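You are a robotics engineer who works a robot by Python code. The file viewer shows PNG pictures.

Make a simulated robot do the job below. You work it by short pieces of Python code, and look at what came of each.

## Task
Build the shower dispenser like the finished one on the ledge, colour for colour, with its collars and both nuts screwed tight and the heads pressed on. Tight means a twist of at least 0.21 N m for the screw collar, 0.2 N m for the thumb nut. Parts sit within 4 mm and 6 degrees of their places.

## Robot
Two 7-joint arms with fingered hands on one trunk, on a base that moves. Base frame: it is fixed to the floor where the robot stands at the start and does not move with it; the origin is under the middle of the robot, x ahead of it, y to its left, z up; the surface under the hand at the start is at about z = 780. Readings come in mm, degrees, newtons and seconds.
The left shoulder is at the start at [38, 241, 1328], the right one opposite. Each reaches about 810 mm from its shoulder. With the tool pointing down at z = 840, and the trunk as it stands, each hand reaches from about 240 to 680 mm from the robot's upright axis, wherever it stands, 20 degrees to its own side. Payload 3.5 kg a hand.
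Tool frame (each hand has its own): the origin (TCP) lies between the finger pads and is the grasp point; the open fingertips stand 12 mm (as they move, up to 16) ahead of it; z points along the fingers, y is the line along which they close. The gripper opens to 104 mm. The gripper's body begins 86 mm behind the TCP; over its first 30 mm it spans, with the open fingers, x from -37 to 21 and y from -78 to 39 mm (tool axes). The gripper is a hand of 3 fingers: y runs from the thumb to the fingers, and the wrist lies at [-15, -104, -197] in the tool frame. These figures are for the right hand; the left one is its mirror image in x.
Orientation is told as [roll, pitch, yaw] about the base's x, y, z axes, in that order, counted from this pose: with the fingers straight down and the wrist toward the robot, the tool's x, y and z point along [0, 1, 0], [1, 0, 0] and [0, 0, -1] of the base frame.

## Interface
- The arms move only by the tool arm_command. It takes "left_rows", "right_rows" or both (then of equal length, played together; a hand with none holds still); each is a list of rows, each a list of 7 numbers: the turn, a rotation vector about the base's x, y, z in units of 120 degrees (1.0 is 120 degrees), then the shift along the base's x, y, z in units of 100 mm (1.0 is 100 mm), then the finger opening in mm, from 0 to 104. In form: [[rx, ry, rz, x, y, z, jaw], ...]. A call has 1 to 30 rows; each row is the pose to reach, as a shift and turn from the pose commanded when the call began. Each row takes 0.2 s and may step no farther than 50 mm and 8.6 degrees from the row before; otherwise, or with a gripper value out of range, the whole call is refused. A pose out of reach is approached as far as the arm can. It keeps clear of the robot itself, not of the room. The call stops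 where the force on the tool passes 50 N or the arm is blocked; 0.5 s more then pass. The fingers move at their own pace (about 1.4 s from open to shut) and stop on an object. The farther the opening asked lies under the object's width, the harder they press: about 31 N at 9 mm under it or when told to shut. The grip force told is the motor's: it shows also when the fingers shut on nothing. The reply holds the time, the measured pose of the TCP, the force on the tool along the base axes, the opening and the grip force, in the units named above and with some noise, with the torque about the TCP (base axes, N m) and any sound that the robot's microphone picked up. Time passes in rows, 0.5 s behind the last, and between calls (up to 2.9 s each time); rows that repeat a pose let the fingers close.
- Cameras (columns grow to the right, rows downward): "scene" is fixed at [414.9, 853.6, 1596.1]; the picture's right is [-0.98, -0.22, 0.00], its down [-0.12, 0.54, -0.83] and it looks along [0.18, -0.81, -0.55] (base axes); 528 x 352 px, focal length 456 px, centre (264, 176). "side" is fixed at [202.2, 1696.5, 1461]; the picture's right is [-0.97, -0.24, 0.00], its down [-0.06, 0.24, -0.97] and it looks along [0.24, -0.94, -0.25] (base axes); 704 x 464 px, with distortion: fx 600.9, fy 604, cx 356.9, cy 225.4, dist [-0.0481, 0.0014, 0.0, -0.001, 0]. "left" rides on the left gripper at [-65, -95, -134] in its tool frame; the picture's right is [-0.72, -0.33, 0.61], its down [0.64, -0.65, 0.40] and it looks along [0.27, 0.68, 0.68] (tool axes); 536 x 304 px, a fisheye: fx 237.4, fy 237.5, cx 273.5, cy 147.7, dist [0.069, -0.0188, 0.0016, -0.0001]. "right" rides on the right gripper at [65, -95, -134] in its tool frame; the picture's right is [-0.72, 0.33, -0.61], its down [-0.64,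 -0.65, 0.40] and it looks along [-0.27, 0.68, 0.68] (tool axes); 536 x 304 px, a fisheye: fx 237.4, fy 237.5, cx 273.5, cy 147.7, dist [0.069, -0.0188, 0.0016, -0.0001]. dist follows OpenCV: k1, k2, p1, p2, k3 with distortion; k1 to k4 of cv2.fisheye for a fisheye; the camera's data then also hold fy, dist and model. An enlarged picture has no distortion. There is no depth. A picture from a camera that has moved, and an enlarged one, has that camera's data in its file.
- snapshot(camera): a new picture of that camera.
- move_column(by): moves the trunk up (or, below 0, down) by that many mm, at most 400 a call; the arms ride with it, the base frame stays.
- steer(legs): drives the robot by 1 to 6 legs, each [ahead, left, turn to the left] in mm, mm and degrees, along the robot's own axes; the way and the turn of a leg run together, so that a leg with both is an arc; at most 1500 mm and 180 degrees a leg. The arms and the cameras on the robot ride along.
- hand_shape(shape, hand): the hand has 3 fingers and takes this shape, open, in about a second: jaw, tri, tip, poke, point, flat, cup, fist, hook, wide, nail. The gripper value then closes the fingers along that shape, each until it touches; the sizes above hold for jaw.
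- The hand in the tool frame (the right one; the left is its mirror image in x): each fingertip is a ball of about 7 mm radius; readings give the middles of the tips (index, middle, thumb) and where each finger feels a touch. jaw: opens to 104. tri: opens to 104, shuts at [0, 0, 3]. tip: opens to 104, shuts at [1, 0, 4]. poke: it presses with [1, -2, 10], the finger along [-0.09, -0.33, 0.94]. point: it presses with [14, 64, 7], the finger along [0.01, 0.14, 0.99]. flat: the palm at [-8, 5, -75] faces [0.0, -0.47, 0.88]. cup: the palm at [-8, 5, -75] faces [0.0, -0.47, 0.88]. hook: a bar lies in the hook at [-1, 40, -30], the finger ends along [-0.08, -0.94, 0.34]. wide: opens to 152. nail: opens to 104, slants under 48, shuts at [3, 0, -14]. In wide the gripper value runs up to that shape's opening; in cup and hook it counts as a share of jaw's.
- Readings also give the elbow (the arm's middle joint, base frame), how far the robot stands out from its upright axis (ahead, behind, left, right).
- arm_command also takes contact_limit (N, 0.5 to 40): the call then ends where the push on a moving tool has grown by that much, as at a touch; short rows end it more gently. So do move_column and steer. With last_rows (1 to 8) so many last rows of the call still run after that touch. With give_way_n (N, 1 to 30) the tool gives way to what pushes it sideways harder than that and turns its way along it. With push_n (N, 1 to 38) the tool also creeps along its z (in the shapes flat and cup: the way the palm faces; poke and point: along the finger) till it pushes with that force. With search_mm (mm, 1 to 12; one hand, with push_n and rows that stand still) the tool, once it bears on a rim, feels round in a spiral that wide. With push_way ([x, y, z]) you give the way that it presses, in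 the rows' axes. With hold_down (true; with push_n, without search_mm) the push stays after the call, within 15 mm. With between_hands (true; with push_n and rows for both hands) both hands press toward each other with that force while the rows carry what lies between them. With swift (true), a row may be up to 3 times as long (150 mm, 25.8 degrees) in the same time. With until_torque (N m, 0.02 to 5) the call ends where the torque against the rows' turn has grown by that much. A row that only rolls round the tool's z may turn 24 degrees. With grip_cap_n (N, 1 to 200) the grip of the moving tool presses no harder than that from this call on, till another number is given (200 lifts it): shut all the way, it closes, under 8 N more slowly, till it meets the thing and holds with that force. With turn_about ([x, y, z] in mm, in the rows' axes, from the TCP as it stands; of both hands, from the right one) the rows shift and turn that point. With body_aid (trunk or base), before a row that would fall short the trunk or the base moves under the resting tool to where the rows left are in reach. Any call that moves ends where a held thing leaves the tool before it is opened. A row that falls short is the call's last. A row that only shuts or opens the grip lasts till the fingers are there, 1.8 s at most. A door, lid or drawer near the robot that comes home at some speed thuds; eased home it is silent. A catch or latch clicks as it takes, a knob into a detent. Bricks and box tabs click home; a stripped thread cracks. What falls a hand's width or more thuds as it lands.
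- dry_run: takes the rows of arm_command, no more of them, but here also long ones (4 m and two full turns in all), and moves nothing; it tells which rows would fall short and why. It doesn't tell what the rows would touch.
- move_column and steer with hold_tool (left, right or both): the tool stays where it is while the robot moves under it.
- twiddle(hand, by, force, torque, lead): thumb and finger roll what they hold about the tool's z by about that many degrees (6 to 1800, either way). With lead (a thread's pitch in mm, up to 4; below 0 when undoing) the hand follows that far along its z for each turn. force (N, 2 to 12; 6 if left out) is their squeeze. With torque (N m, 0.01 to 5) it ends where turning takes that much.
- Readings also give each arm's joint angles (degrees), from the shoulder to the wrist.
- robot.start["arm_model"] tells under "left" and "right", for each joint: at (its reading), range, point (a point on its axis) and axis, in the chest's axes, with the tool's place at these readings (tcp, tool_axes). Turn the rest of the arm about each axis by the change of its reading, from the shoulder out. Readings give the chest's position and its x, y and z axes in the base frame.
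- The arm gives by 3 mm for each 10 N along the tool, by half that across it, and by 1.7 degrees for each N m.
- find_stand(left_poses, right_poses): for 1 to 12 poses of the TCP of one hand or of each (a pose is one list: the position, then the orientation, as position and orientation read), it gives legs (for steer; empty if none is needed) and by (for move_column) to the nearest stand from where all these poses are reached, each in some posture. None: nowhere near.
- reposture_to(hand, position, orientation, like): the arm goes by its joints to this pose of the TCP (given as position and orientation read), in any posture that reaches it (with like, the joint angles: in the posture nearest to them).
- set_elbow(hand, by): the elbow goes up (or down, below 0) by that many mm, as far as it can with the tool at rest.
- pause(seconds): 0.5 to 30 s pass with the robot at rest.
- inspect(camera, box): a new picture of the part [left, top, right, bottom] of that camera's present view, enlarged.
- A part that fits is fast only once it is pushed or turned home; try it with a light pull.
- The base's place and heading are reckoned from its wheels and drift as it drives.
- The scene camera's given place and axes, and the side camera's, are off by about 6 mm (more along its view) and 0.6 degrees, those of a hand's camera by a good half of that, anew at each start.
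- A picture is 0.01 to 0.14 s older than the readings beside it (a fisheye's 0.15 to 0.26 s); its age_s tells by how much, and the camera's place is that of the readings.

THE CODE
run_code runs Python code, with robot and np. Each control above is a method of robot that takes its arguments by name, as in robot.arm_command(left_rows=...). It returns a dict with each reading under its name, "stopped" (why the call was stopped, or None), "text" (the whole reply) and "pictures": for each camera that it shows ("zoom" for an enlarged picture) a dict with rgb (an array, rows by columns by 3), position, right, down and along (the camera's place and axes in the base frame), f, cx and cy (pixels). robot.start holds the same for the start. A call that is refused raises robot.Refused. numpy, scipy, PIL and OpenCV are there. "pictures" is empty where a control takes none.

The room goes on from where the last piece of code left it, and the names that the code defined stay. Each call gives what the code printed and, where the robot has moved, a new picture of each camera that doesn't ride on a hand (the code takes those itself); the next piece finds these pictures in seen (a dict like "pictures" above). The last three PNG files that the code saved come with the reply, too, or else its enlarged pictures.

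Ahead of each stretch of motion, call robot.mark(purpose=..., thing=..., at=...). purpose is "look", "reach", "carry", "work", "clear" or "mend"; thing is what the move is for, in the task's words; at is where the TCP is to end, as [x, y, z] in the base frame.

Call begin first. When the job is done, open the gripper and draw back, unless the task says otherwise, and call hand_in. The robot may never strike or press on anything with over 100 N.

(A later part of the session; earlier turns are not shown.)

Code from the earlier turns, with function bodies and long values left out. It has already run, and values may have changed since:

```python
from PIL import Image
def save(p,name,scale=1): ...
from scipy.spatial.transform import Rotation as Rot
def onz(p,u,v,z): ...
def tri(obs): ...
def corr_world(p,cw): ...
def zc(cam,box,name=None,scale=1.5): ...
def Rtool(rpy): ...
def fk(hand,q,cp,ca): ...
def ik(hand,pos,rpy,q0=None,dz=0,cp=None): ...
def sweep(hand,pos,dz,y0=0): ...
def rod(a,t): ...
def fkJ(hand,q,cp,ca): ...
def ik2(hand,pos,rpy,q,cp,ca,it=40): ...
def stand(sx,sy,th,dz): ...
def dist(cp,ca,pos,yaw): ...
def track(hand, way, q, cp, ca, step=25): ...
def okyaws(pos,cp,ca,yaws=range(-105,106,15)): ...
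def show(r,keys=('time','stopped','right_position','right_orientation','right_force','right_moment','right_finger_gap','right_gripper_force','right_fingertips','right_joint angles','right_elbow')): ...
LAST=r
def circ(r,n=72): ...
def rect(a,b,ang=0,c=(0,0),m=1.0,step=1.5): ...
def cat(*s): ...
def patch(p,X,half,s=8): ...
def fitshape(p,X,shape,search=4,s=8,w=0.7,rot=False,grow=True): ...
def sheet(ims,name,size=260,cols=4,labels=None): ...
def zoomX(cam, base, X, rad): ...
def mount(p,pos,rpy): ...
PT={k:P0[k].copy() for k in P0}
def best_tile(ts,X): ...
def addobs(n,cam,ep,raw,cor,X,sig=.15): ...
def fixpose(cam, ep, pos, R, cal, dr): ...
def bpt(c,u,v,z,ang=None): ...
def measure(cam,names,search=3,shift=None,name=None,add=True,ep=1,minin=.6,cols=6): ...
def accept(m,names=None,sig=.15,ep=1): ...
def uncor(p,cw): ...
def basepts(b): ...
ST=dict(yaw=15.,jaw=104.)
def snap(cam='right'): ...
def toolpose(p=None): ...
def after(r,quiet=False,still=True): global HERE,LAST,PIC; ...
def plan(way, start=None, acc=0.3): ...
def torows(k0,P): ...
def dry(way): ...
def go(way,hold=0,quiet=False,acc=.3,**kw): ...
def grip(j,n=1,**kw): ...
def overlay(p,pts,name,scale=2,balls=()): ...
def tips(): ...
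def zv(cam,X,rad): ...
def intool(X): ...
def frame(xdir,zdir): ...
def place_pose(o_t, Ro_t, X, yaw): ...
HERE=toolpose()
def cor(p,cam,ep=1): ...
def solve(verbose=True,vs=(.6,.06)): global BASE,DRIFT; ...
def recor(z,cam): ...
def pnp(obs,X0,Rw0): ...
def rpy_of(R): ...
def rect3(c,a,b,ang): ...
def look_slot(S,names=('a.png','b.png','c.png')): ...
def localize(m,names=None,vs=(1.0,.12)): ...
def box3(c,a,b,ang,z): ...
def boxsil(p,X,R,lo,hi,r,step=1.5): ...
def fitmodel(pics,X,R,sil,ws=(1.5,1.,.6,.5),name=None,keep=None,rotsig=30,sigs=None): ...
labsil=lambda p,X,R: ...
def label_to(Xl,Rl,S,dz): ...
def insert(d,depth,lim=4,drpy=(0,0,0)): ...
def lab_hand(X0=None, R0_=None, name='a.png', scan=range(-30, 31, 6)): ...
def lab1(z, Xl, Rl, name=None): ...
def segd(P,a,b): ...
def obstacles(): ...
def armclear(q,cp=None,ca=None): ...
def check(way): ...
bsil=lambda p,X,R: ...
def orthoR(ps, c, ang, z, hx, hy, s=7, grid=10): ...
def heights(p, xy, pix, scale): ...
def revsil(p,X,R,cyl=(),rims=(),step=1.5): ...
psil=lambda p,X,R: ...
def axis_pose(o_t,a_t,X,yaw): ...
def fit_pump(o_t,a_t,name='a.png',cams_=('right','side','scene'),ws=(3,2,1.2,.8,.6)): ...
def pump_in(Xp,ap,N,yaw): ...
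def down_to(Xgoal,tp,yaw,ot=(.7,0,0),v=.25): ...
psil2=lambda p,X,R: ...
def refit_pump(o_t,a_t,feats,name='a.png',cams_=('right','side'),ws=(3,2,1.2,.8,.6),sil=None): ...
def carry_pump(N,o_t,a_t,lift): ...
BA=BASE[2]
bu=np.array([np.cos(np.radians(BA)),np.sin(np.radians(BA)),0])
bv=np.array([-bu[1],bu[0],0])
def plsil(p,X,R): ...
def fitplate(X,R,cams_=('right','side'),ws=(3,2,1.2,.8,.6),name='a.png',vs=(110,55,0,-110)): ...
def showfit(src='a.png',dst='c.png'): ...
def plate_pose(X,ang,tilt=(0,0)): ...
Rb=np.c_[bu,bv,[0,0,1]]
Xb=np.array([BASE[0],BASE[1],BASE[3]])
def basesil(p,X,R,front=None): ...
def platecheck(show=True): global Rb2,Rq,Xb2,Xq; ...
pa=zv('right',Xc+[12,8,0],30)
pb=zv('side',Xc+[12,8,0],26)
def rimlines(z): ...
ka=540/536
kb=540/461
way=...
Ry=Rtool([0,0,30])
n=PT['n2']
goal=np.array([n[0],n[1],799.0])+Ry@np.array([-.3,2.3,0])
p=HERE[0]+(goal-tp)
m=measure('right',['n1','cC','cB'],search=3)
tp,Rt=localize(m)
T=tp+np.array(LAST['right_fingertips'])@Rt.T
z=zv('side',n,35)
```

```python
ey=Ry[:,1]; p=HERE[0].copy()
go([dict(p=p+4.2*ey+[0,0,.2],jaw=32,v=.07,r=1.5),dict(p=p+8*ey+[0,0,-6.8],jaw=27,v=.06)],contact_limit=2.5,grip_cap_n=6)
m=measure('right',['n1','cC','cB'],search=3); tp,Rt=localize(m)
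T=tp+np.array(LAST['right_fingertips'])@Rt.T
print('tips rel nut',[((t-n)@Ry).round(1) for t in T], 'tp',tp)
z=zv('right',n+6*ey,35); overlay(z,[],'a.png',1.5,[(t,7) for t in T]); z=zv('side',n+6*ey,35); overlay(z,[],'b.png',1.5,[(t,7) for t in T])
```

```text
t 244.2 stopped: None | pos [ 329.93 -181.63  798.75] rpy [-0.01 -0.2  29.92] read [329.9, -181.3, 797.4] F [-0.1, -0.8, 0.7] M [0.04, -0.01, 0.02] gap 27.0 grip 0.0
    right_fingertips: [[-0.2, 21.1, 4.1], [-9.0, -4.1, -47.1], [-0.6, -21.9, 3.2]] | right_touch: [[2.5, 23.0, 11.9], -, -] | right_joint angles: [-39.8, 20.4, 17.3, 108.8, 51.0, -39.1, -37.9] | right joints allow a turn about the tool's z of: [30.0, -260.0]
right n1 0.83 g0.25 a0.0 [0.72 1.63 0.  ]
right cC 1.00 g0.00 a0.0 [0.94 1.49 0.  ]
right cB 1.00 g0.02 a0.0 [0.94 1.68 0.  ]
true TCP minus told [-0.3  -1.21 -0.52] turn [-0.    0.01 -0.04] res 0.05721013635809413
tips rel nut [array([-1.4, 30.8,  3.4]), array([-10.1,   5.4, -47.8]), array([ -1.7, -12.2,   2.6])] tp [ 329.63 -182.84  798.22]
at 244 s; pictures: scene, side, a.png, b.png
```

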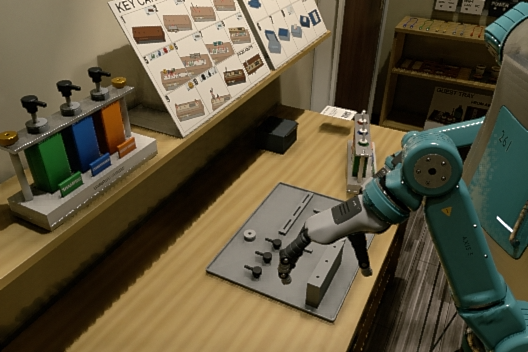

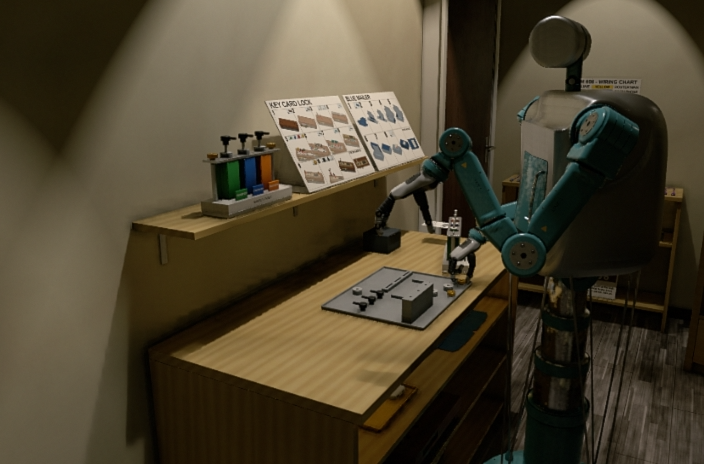

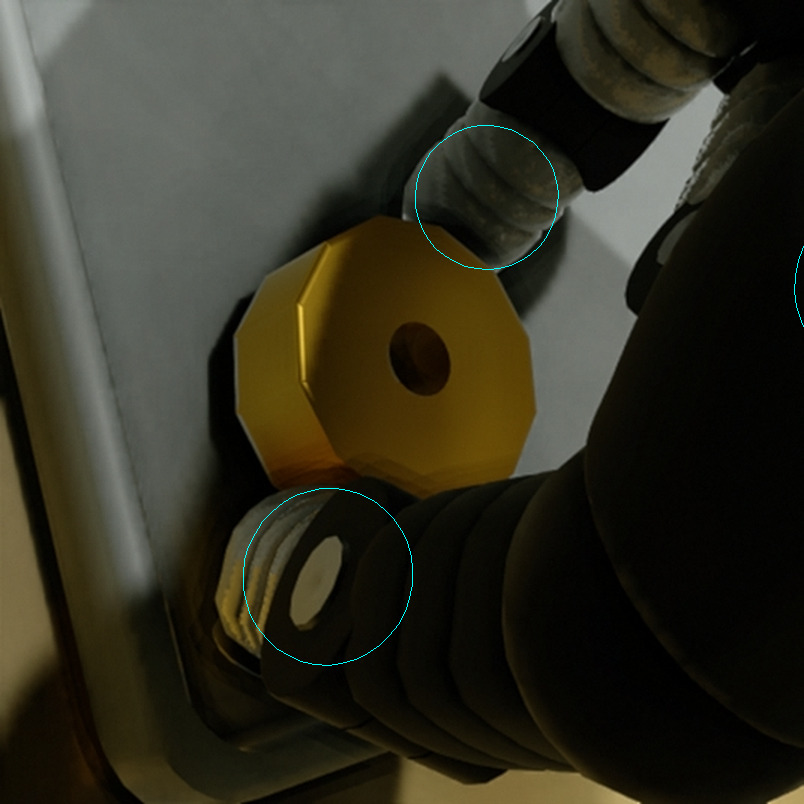

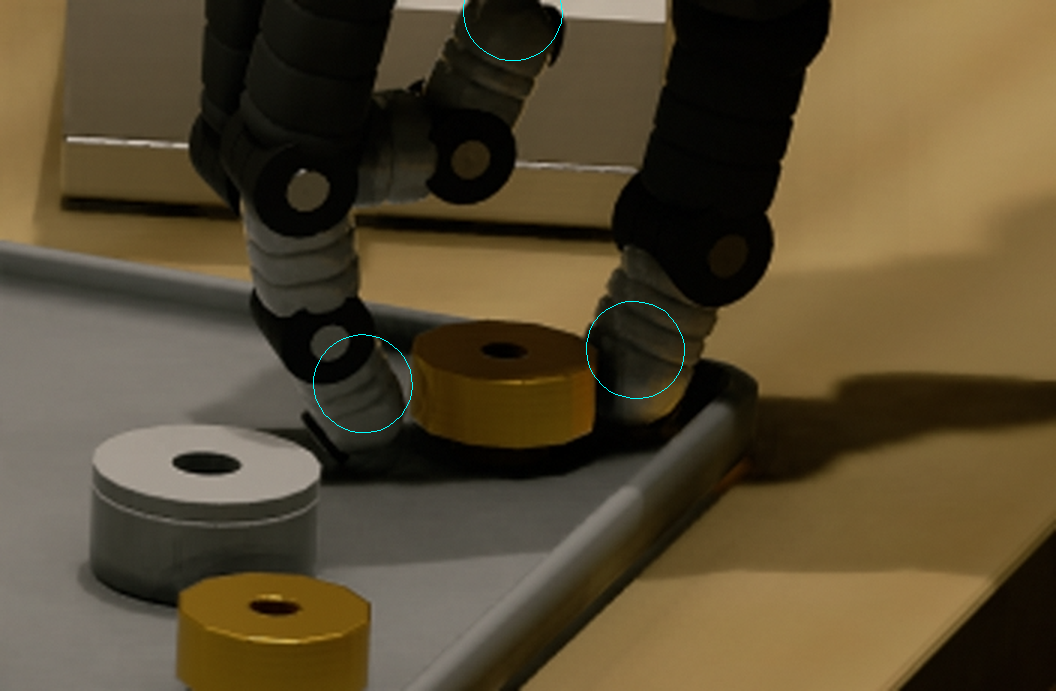

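```python
def poly(rf,nf=12,ang=0,k=3):
    P=[];Nn=[]
    for i in range(nf):
        a=np.radians(ang+i*360/nf); e=np.array([np.cos(a),np.sin(a)]); t=np.array([-e[1],e[0]])
        for s in np.linspace(-.6,.6,k): P.append(rf*e+s*rf*np.tan(np.pi/nf)*t); Nn.append(e)
    return np.array(P),np.array(Nn)
z=zv('right',n+8*ey,22)
f=fitshape(z,n+8*ey,circ(3.1,24),search=3); print(f['X'],f['grow'],f['inl'])
f2=fitshape(z,f['X'],poly(12.4,12,30),search=1.5,rot=True); print(f2['X'],f2['grow'],f2['ang'],f2['inl'])
Image.fromarray(f2['vis']).resize((600,600)).save('a.png')
print('nut in tool',(f['X']-tp)@Rt)
```

```text
[ 328.25 -182.6   797.56] 0.24425514855903693 1.0
[ 328.59 -182.39  797.56] 0.2846514695798528 -0.15873470956892924 0.6111111111111112
nut in tool [ 0.89 -1.09  0.66]
at 244 s; pictures: a.png
```

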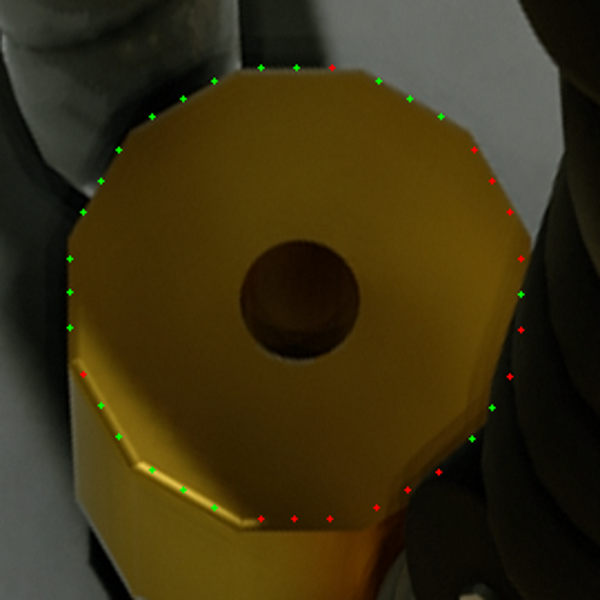

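```python
def nsil(p,X,R):   # origin: top centre, z up, flats at 0,30,..
    c=(np.asarray(p['position'])-X)@R; out=[]
    def add(q,t,e):
        q=np.array(q,float); n=np.cross(t,q-c); n/=np.linalg.norm(n); out.append(np.r_[q,n if n@e>0 else -n])
    vis=[]
    for i in range(12):
        a=i*np.pi/6; e=np.array([np.cos(a),np.sin(a),0]); t=np.array([-e[1],e[0],0]); fr=(c-13*e)@e>0; vis.append(fr)
        for s in np.linspace(-2.3,2.3,4):
            if fr: add(12.9*e+s*t+[0,0,-NH],t,e-[0,0,1])
            else: add(12.75*e+s*t+[0,0,-.25],t,e)
    for i in range(12):
        if vis[i]!=vis[(i+1)%12]:
            a=(i+.5)*np.pi/6; e=np.array([np.cos(a),np.sin(a),0])
            for z in np.linspace(-1.5,-NH+1.5,7): add(13.4*e+[0,0,z],[0,0,1],e)
    for a in np.arange(0,2*np.pi,.3):
        e=np.array([np.cos(a),np.sin(a),0]); add(3.35*e,[-e[1],e[0],0],e)
    return np.array(out)
NH=10.
def Rz(a): return Rot.from_euler('z',a,degrees=True).as_matrix()
d=Rt@np.array([0.9,-.5,-.8])
r=robot.arm_command(right_rows=[[0,0,0,*(d/100),27]]+[[0,0,0,*(d/100),0]]*3,grip_cap_n=6); ST['jaw']=0.; after(r)
robot.mark(purpose='carry',thing='thumb nut',at=[384.8,-541.5,944.])
X0=f['X'].copy(); h0=HERE[0].copy()
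go([dict(d=[0,0,25],v=.25)],hold=1)
m=measure('right',['n1','cC','cB'],search=3); tp,Rt=localize(m)
X1=X0+[0,0,25]; pics=[zv('right',X1-[0,0,5],22),zv('side',X1-[0,0,5],24)]
Xn,Rn=fitmodel(pics,X1,Rz(30),nsil,ws=(2,1.2,.8,.6,.5),name='a.png'); print(Xn,Rot.from_matrix(Rn).as_euler('xyz',degrees=True),'in tool',(Xn-tp)@Rt,Rn[:,2]@Rt)
```

```text
t 245.9 stopped: None | pos [ 329.43 -181.74  798.26] rpy [ 0.05 -0.24 29.83] read [328.8, -181.1, 798.7] F [0.1, -0.2, -0.5] M [0.0, -0.03, 0.0] gap 20.6 grip 6.0
    right_mean force: [0.16, -0.05, 0.06] | right_fingertips: [[0.6, 17.3, 3.7], [-9.1, -3.3, -55.0], [0.0, -19.0, 2.8]] | right_touch: [[0.1, 12.1, 3.7], -, [0.2, -13.7, 2.2]] | right_joint angles: [-40.0, 20.3, 17.4, 109.1, 51.0, -39.2, -37.8] | right joints allow a turn about the tool's z of: [30.0, -260.0]
t 247.1 stopped: None | pos [ 329.37 -181.57  824.43] rpy [-0.13 -0.16 29.8 ] read [329.0, -181.3, 824.0] F [-0.5, 0.4, -0.1] M [0.01, 0.03, 0.02] gap 20.5 grip 5.8
    right_fingertips: [[0.6, 17.3, 3.7], [-8.1, -2.1, -58.5], [0.0, -19.0, 2.8]] | right_touch: [[0.2, 12.7, 3.9], -, [0.2, -13.6, 2.7]] | right_joint angles: [-42.2, 20.5, 19.6, 114.7, 49.7, -42.4, -34.3] | right joints allow a turn about the tool's z of: [30.0, -260.0]
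right n1 0.83 g0.25 a0.0 [1.38 0.71 0.  ]
right cC 0.97 g0.01 a0.0 [1.61 0.52 0.  ]
right cB 1.00 g0.01 a0.0 [1.63 0.68 0.  ]
true TCP minus told [-0.83 -0.25 -0.68] turn [ 0.01  0.03 -0.  ] res 0.08036173692235593
inliers [(53, 74), (74, 74)]
[ 328.12 -181.52  822.44] [-2.21 -0.23 29.74] in tool [ 0.47 -0.22  1.3 ] [ 0.04 -0.   -1.  ]
at 247 s; pictures: scene, side, a.png
```

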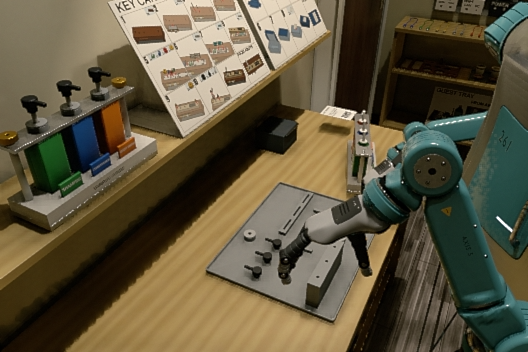

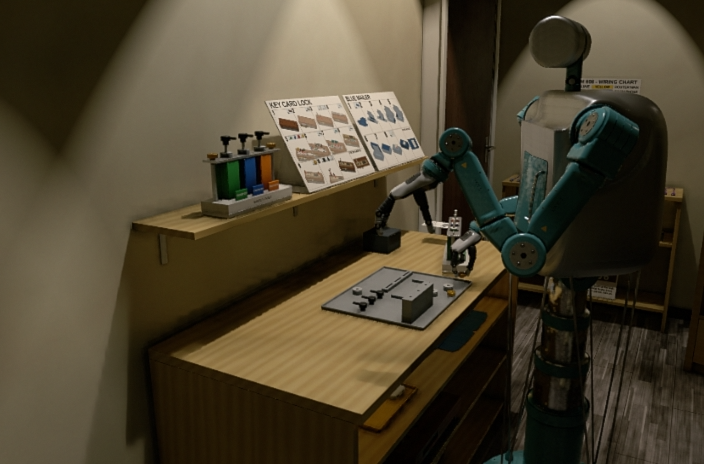

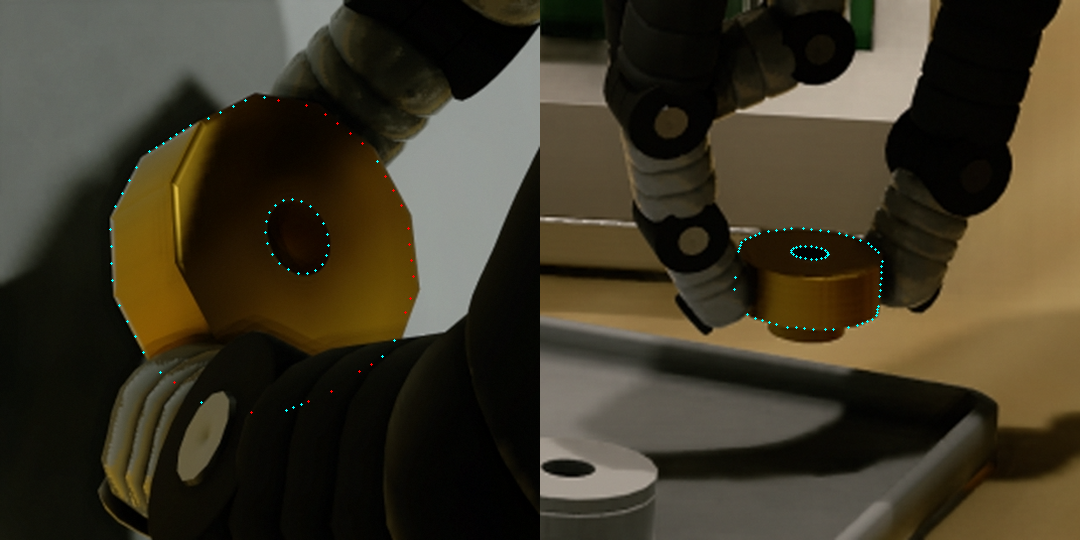

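```python
def nsil(p,X,R):   # origin: top centre, z up, flats at 0,30,..
    c=(np.asarray(p['position'])-X)@R; out=[]
    def add(q,t,e):
        q=np.array(q,float); n=np.cross(t,q-c); n/=np.linalg.norm(n); out.append(np.r_[q,n if n@e>0 else -n])
    vis=[]
    for i in range(12):
        a=i*np.pi/6; e=np.array([np.cos(a),np.sin(a),0]); t=np.array([-e[1],e[0],0]); fr=(c-13*e)@e>0; vis.append(fr)
        for s in np.linspace(-2.3,2.3,4):
            if fr: add(13*e+s*t+[0,0,-NH],t,e-[0,0,1])
            else: add(13*e+s*t+[0,0,0],t,e)
    for i in range(12):
        if vis[i]!=vis[(i+1)%12]:
            a=(i+.5)*np.pi/6; e=np.array([np.cos(a),np.sin(a),0])
            for z in np.linspace(-1.5,-NH+1.5,7): add(13.45*e+[0,0,z],[0,0,1],e)
    for a in np.arange(0,2*np.pi,.3):
        e=np.array([np.cos(a),np.sin(a),0]); add(3.35*e,[-e[1],e[0],0],e)
    return np.array(out)
Xn,Rn=fitmodel(pics,Xn,Rn,nsil,ws=(.8,.6,.5,.5)); print(Xn,Rot.from_matrix(Rn).as_euler('xyz',degrees=True),'in tool',(Xn-tp)@Rt,Rn[:,2]@Rt)
o_n=(Xn-tp)@Rt; Ro_n=Rt.T@Rn
T=PT['T2']; p=np.array([T[0],T[1],951.])-Rtool([0,0,15])@o_n
way=[dict(p=[330,-205,950],yaw=28,r=60),dict(p=[355,-340,992],yaw=20,r=50),dict(p=[p[0]-2,p[1]+6,990],yaw=15,r=22),dict(p=p,v=.35)]
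if check(way): go(way,hold=2,acc=.25)
save(PIC,'a.png',2); save(zv('right',T+[0,0,22],35),'b.png',1.5); save(zv('scene',T+[0,0,22],50),'c.png',1.5)
```

```text
inliers [(70, 74), (68, 73)]
[ 328.21 -181.68  822.32] [-1.11 -0.37 29.9 ] in tool [ 0.29 -0.23  1.42] [ 0.02 -0.   -1.  ]
14 rows; arm clearance 116, lowest elbow 1117; every row is in reach
t 250.6 stopped: None | pos [ 385.03 -541.47  951.39] rpy [ 0.14  0.29 15.26] read [384.5, -541.0, 952.6] F [0.8, 0.2, -1.2] M [0.01, 0.0, 0.02] gap 21.1 grip 6.2
    right_mean force: [0.34, -0.32, -0.42] | right_fingertips: [[0.6, 17.3, 3.7], [-8.1, -2.1, -58.5], [0.0, -19.0, 2.8]] | right_touch: [[0.0, 12.4, 4.4], -, [-0.5, -13.9, 2.8]] | right_joint angles: [-32.0, 51.8, 57.8, 57.6, 89.7, -69.5, -67.6] | right joints allow a turn about the tool's z of: [190.0, -20.0]
at 251 s; pictures: scene, side, a.png, b.png, c.png
```

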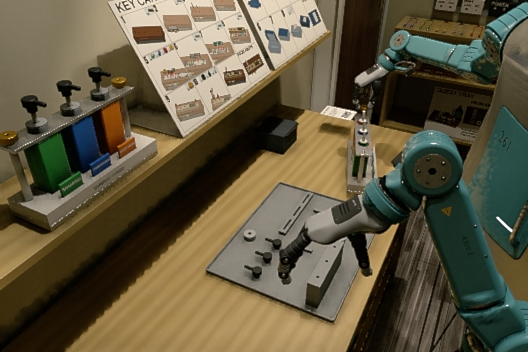

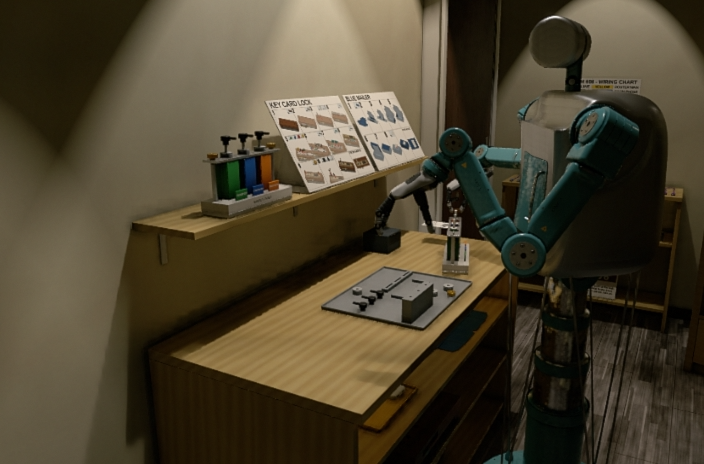

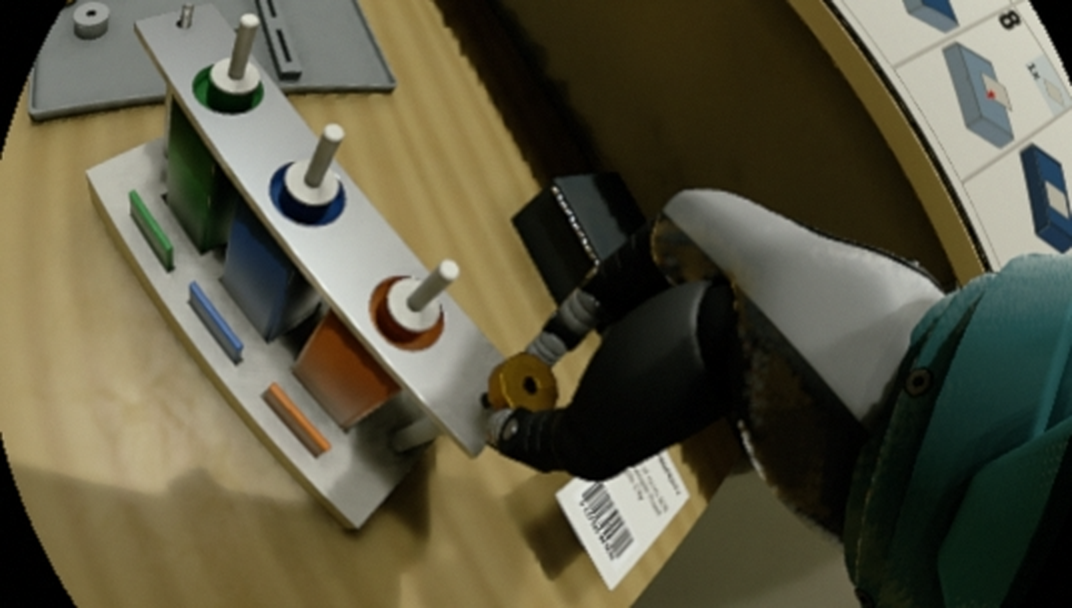

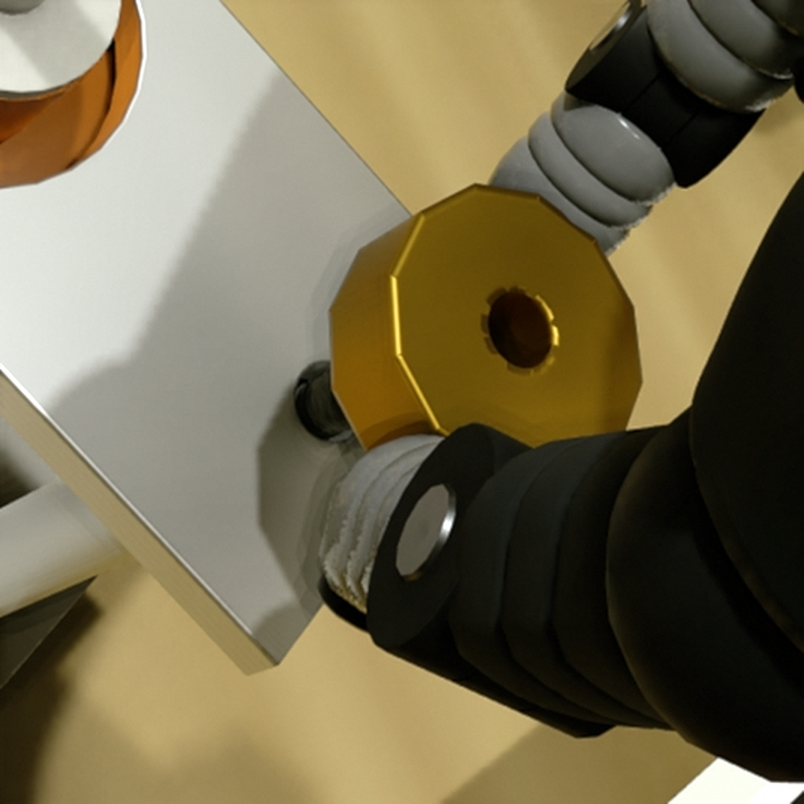

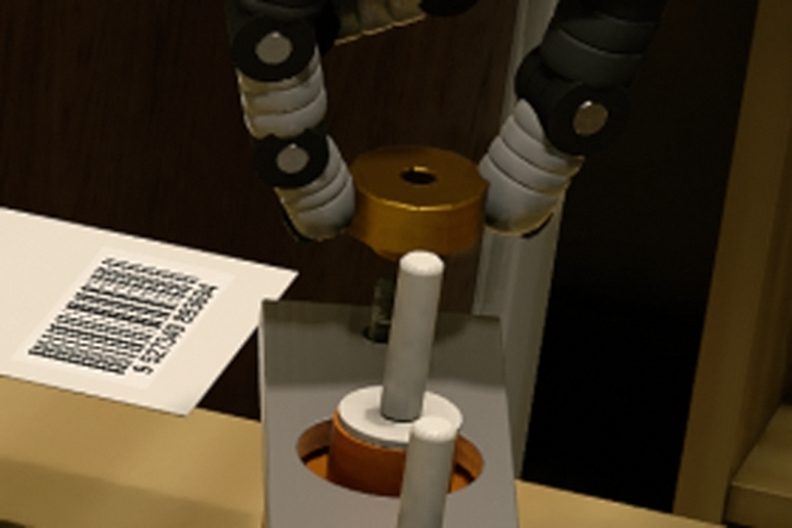

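```python
def fixpic(p,Q,t):
    q=dict(p); q['position']=Q@np.asarray(p['position'])+t
    for k in ('right','down','along'): q[k]=Q@np.asarray(p[k])
    return q
XP0=Xb+Rb@np.array([-.16,.22,104.]); RP0=Rz(BA+.3)
def asmpics(vs=None):
    v0=(HERE[0]-Xb)@bv
    qs=[[0,v0,100],[0,v0+60,100],[0,v0+125,100],[-25,v0+20,25],[-25,v0+110,20]]
    ps=[zv('right',Xb+Rb@np.array(q,float),46) for q in qs if q[1]<150]
    return [p for p in ps if p is not None]
pics=asmpics()
Xq,Rq=fitmodel(pics[:3],XP0,RP0,plsil,ws=(2,1.2,.8,.6),rotsig=.3)
Xb2,Rb2=fitmodel(pics,Xb,Rb,basesil,ws=(2,1.2,.8,.6),rotsig=.03,name='a.png'); showfit()
print(Xb2-Xb,Rot.from_matrix(Rb2@Rb.T).as_rotvec(degrees=True),Xq-XP0,Rot.from_matrix(Rq).as_euler('xyz',degrees=True))
for v in (119,-119): print('hole bottom in base frame',(Xq+Rq@[0,v,-6]-Xb2)@Rb2-[0,v,98])
X1=HERE[0]+HERE[2]@o_n; pn=zv('right',X1-[0,0,5],22)
Xn,Rn=fitmodel([pn],X1,HERE[2]@Ro_n,nsil,ws=(1.2,.8,.6,.5,.5),name='b.png'); print(Xn,Rot.from_matrix(Rn).as_euler('xyz',degrees=True),'in tool',intool(Xn),Rn[:,2]@HERE[2])
print('nut bottom rel post top',(Xn-15.5*Rn[:,2]-Xb2)@Rb2-[0,-119,98],'rel plate hole',(Xn-15.5*Rn[:,2]-Xq)@Rq-[0,-119,0])
```

```text
inliers [(77, 86), (118, 122), (125, 127)]
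inliers [(48, 51), (19, 21), (12, 12), (87, 90), (79, 85)]
[ 1.43  0.59 -0.36] [-0.    0.    0.12] [ 2.02  0.51 -1.48] [0.05 1.21 3.91]
hole bottom in base frame [-0.63  0.1  -1.01]
hole bottom in base frame [ 1.22  0.11 -1.24]
inliers [(66, 69)]
[ 384.66 -541.45  950.14] [-1.26  1.08 16.15] in tool [ 0.11 -0.34  1.26] [ 0.02  0.01 -1.  ]
nut bottom rel post top [-2.1  -0.81 23.71] rel plate hole [-3.86 -0.87 18.87]
at 251 s; pictures: c.png, b.png
```

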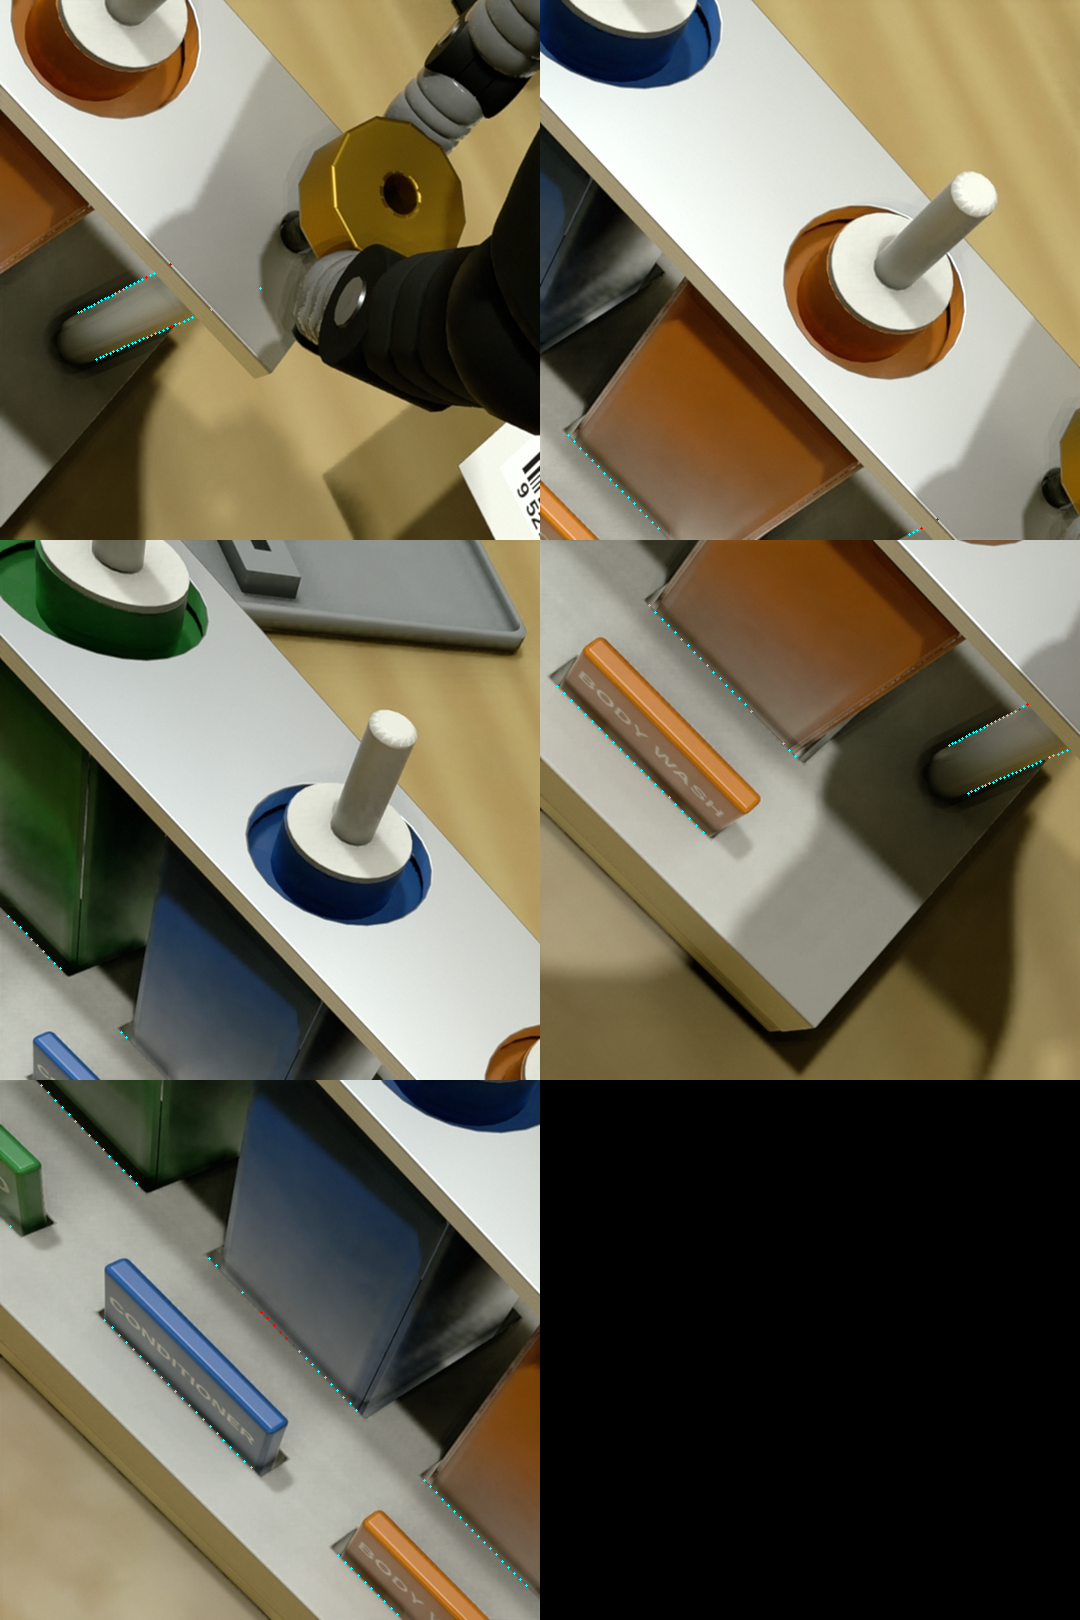

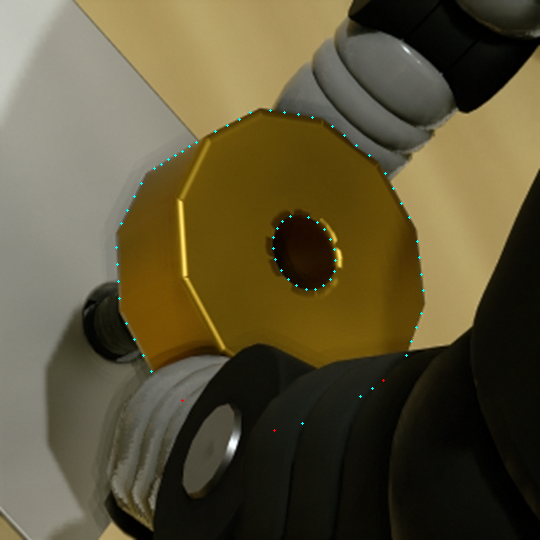

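```python
PLOFF=np.array([-.1,.15,104.]); PLANG=.3
def asmsil(p,X,R):
    A=basesil(p,X,R); Q=Rz(PLANG); S=plsil(p,X+R@PLOFF,R@Q); S=np.c_[S[:,:3]@Q.T+PLOFF,S[:,3:]@Q.T]
    if np.linalg.norm(np.asarray(p['position'])-X)>600: A=A[(A[:,1]>100)]
    return np.vstack([A,S])
def corr(X2,R2):
    Q=Rb@R2.T; return Q,Xb-Q@X2
def locate(v0=None,name=None,cams_=('scene',)):
    global FIX
    X2,R2=fitmodel(asmpics(),Xb,Rb,asmsil,ws=(2.5,1.5,1.,.6,.5),rotsig=.02,name=name); FIX={'right':corr(X2,R2)}
    Q,t=FIX['right']; tp=Q@HERE[0]+t; print('true TCP minus told',tp-HERE[0],'turn',Rot.from_matrix(Q).as_rotvec(degrees=True))
    return tp,Q@HERE[2]
def zf(cam,X,rad):
    if cam not in FIX: return zv(cam,X,rad)
    Q,t=FIX[cam]; z=zv(cam,Q.T@(X-t),rad); return fixpic(z,Q,t)
tp,Rt=locate()
ps=zv('scene',T+[0,30,10],55); X3,R3=fitmodel([ps],Xb,Rb,asmsil,ws=(1.5,1.,.6,.5),rotsig=.02,name='c.png'); print('scene',X3-Xb,Rot.from_matrix(R3@Rb.T).as_rotvec(degrees=True))
X1=tp+Rt@o_n; pn=[zf('right',X1-[0,0,5],22),zv('scene',X1-[0,0,5],30)]
Xn,Rn=fitmodel(pn,X1,Rt@Ro_n,nsil,ws=(1.5,.8,.6,.5,.5),name='b.png'); print(Xn,Rot.from_matrix(Rn).as_euler('xyz',degrees=True),'in tool',(Xn-tp)@Rt,Rn[:,2]@Rt)
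print('nut bottom rel post top',(Xn-15.5*Rn[:,2]-Xb)@Rb-[0,-119,98],'top',(Xn-Xb)@Rb-[0,-119,98])
```

```text
inliers [(121, 130), (121, 145), (122, 145), (114, 115), (121, 121)]
true TCP minus told [-2.68 -0.7   1.38] turn [ 0.12 -0.26 -0.18]
inliers [(150, 160)]
scene [ -0.15 -10.79  -5.2 ] [-0. -0.  0.]
inliers [(66, 69), (51, 68)]
[ 382.86 -542.35  950.55] [-1.67  0.44 15.14] in tool [-0.31  0.44  2.22] [ 0.03  0.01 -1.  ]
nut bottom rel post top [-2.05 -1.17 23.76] top [-2.03 -0.71 39.25]
at 251 s; pictures: c.png, b.png
```

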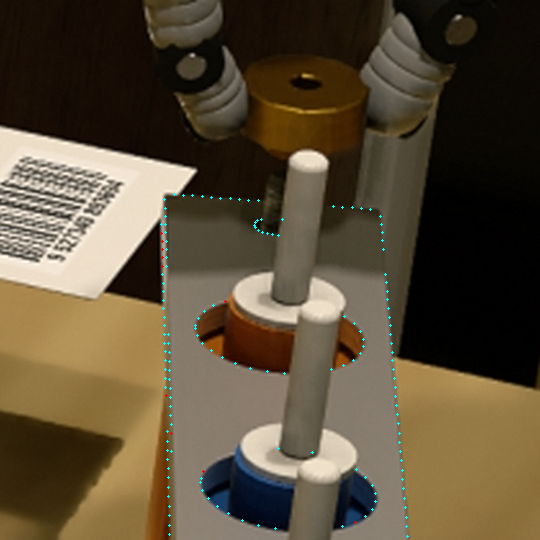

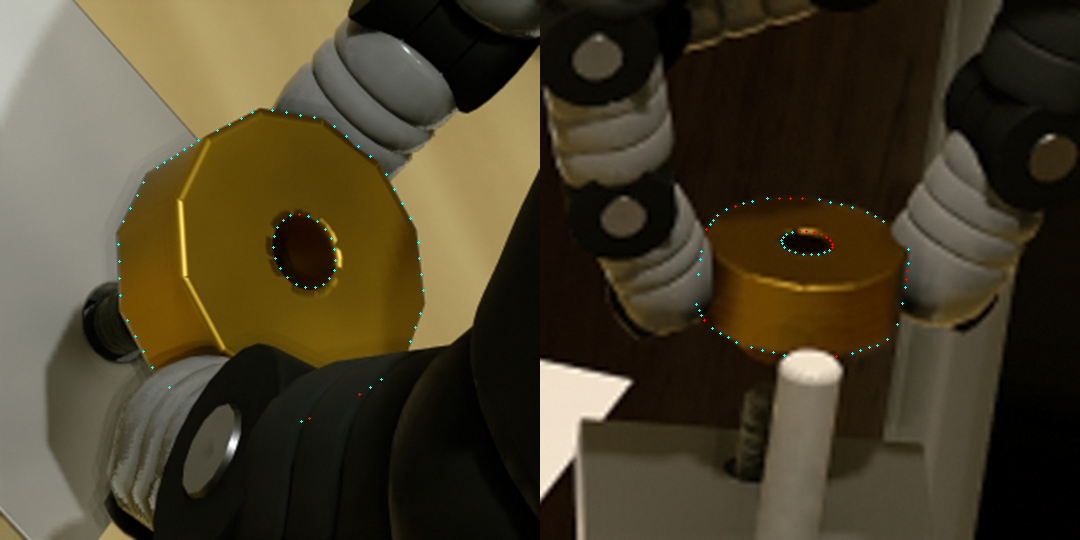

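```python
o_n=(Xn-tp)@Rt; Ro_n=Rt.T@Rn
p=HERE[0]+2.3*bu+.6*bv
go([dict(p=p+[0,0,-2],rpy=HERE[1]+[.8,-.4,0],v=.04)],hold=1,quiet=True)
def nutcheck(v,name='b.png',cam2='scene'):
    global tp,Rt,Xn,Rn
    tp,Rt=locate(); X1=tp+Rt@o_n; pn=[zf('right',X1-[0,0,5],24),zv(cam2,X1-[0,0,5],30)]
    Xn,Rn=fitmodel(pn,X1,Rt@Ro_n,nsil,ws=(1.5,.8,.6,.5,.5),name=name); print(Rot.from_matrix(Rn).as_euler('xyz',degrees=True),'in tool',(Xn-tp)@Rt,Rn[:,2]@Rt)
    print('nut bottom rel post top',(Xn-15.5*Rn[:,2]-Xb)@Rb-[0,v,98],'top',(Xn-Xb)@Rb-[0,v,98])
nutcheck(-119)
```

```text
inliers [(115, 129), (125, 145), (123, 147), (113, 115), (121, 122)]
true TCP minus told [-2.94 -1.54  0.88] turn [-0.4  -0.22 -0.08]
inliers [(67, 69), (49, 63)]
[-1.07 -0.25 15.62] in tool [-0.35  0.48  2.26] [ 0.03  0.   -1.  ]
nut bottom rel post top [ 1.15 -0.36 22.01] top [ 1.02 -0.09 37.51]
at 252 s; pictures: scene, side, b.png
```

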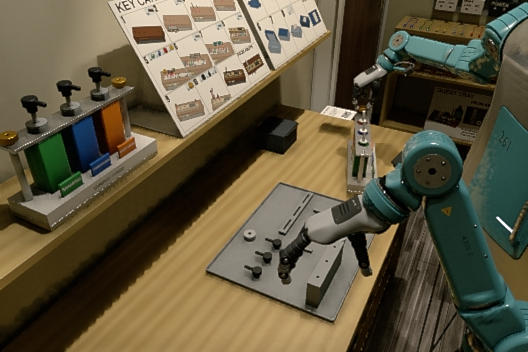

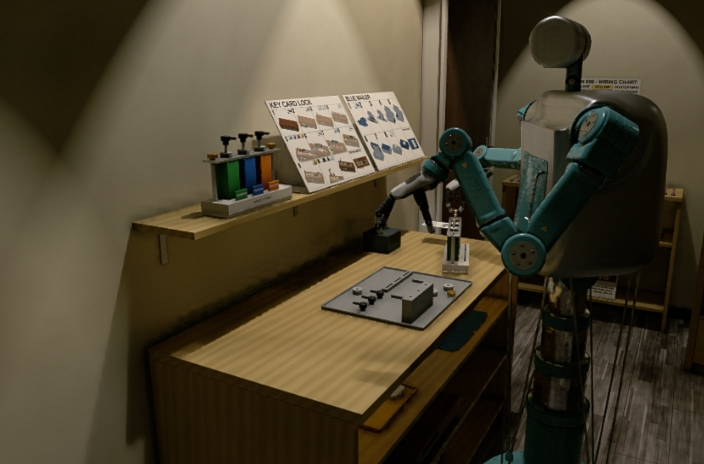

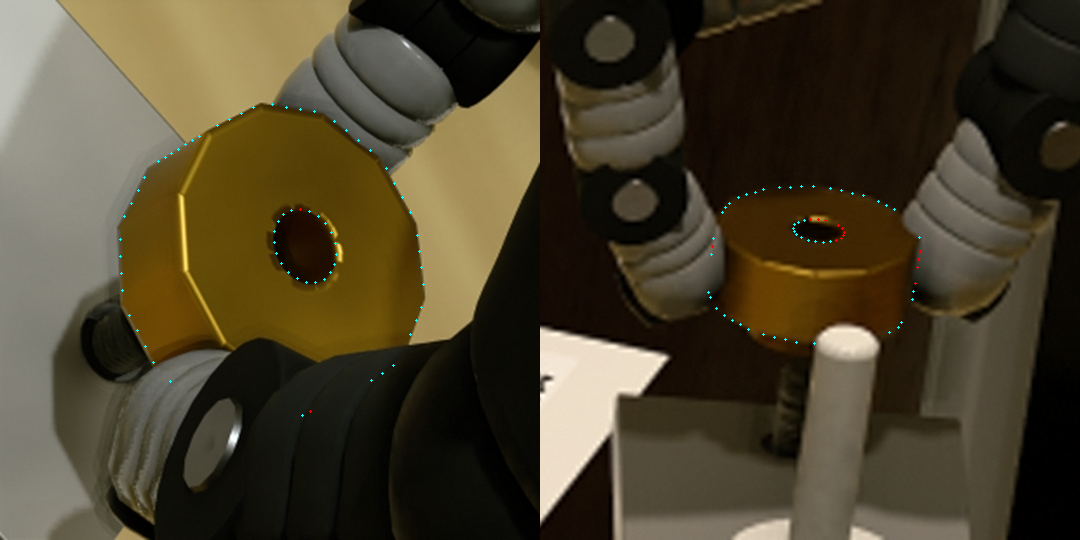

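```python
p=HERE[0]-.9*bu+.2*bv
go([dict(p=p+[0,0,-1.5],v=.03),dict(p=p+[0,0,-17],v=.05)],contact_limit=2.5)
nutcheck(-119)
```

```text
t 254.1 stopped: stopped in row 9 (right hand): the force on the tool changed by as much as was asked; the commanded pose now lies on the row's line, as far along as the tool got | pos [ 386.55 -541.17  937.06] rpy [ 1.08 -0.26 15.23] read [386.1, -540.9, 937.9] F [-0.1, -1.0, 1.2] M [0.0, 0.02, -0.01] gap 21.1 grip 6.5
    right_fingertips: [[0.6, 17.3, 3.7], [-8.2, -2.3, -58.9], [0.0, -19.0, 2.8]] | right_touch: [[0.0, 12.2, 5.0], -, [-0.1, -13.4, 2.7]] | right_joint angles: [-28.6, 52.1, 55.3, 53.0, 90.3, -69.3, -70.6] | right joints allow a turn about the tool's z of: [190.0, -20.0] | stopped in row 9 (right hand): the force on the tool changed by as much as was asked; the commanded pose now lies on the row's line, as far along as the tool got
inliers [(109, 122), (106, 126), (114, 137), (115, 117), (110, 110)]
true TCP minus told [-1.56 -0.36  0.3 ] turn [ 0.15 -0.19 -0.09]
inliers [(62, 69), (60, 70)]
[-0.61 -0.3  16.24] in tool [-0.22 -0.04  1.17] [ 0.03  0.   -1.  ]
nut bottom rel post top [ 0.28 -0.36  9.4 ] top [ 0.17 -0.21 24.9 ]
at 254 s; pictures: scene, side, b.png
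```

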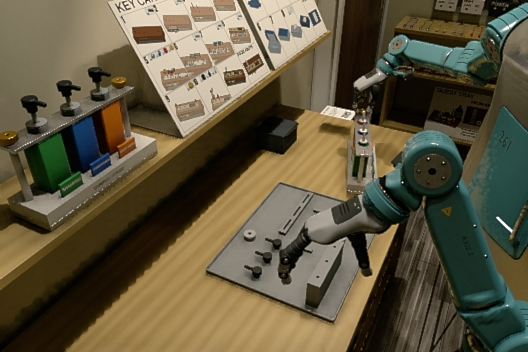

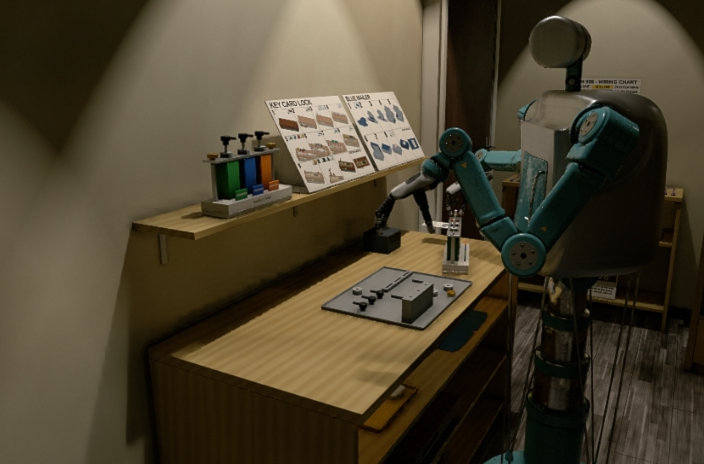

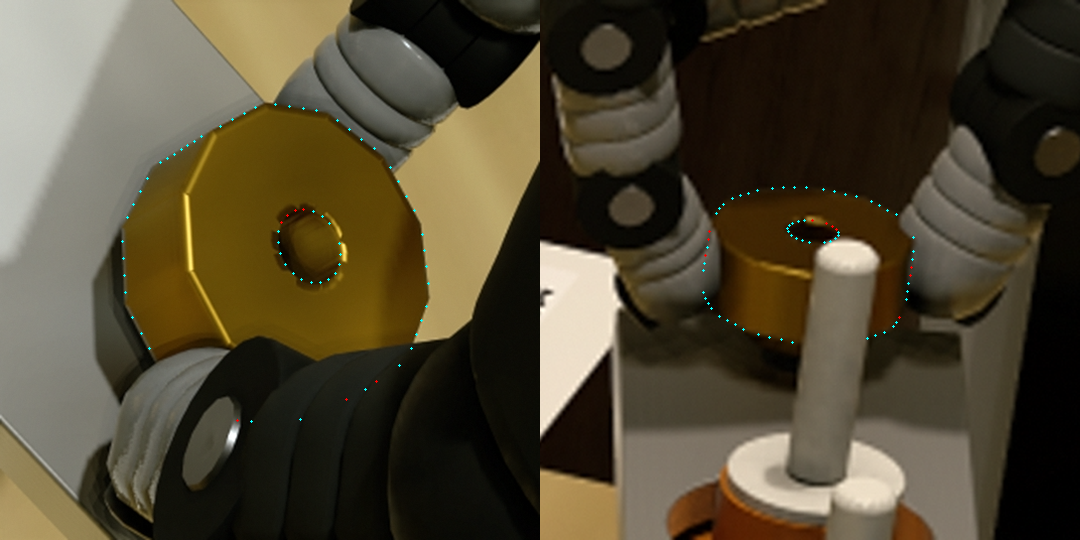

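```python
robot.mark(purpose='work',thing='thumb nut',at=[385.,-541.5,934.])
r=robot.twiddle(hand='right',by=720,force=6,torque=0.25,lead=1.0); after(r); ST['jaw']=r['right_finger_gap']
nutcheck(-119)
```

```text
t 292.1 stopped: None | pos [ 385.45 -541.14  935.32] rpy [ 1.12 -0.26 15.24] read [386.3, -540.7, 935.5] F [0.0, -0.1, 0.1] M [-0.02, 0.01, 0.0] gap 27.2 grip 0.1
    right_fingertips: [[5.3, 21.6, 4.9], [-8.3, -2.7, -51.3], [-5.4, -22.1, 2.1]] | right_joint angles: [-28.4, 51.9, 55.2, 53.0, 90.2, -69.2, -70.7] | fingers rolled: 722.0 | strokes: 19
inliers [(112, 125), (99, 122), (117, 139), (113, 114), (109, 110)]
true TCP minus told [-1.    0.38  0.07] turn [ 0.01 -0.18 -0.17]
inliers [(67, 73), (63, 69)]
[-0.37  0.05 25.54] in tool [-0.98  0.35  1.91] [ 0.03  0.01 -1.  ]
nut bottom rel post top [ 0.24 -0.16  6.67] top [ 0.21 -0.06 22.17]
at 292 s; pictures: scene, side, b.png
```

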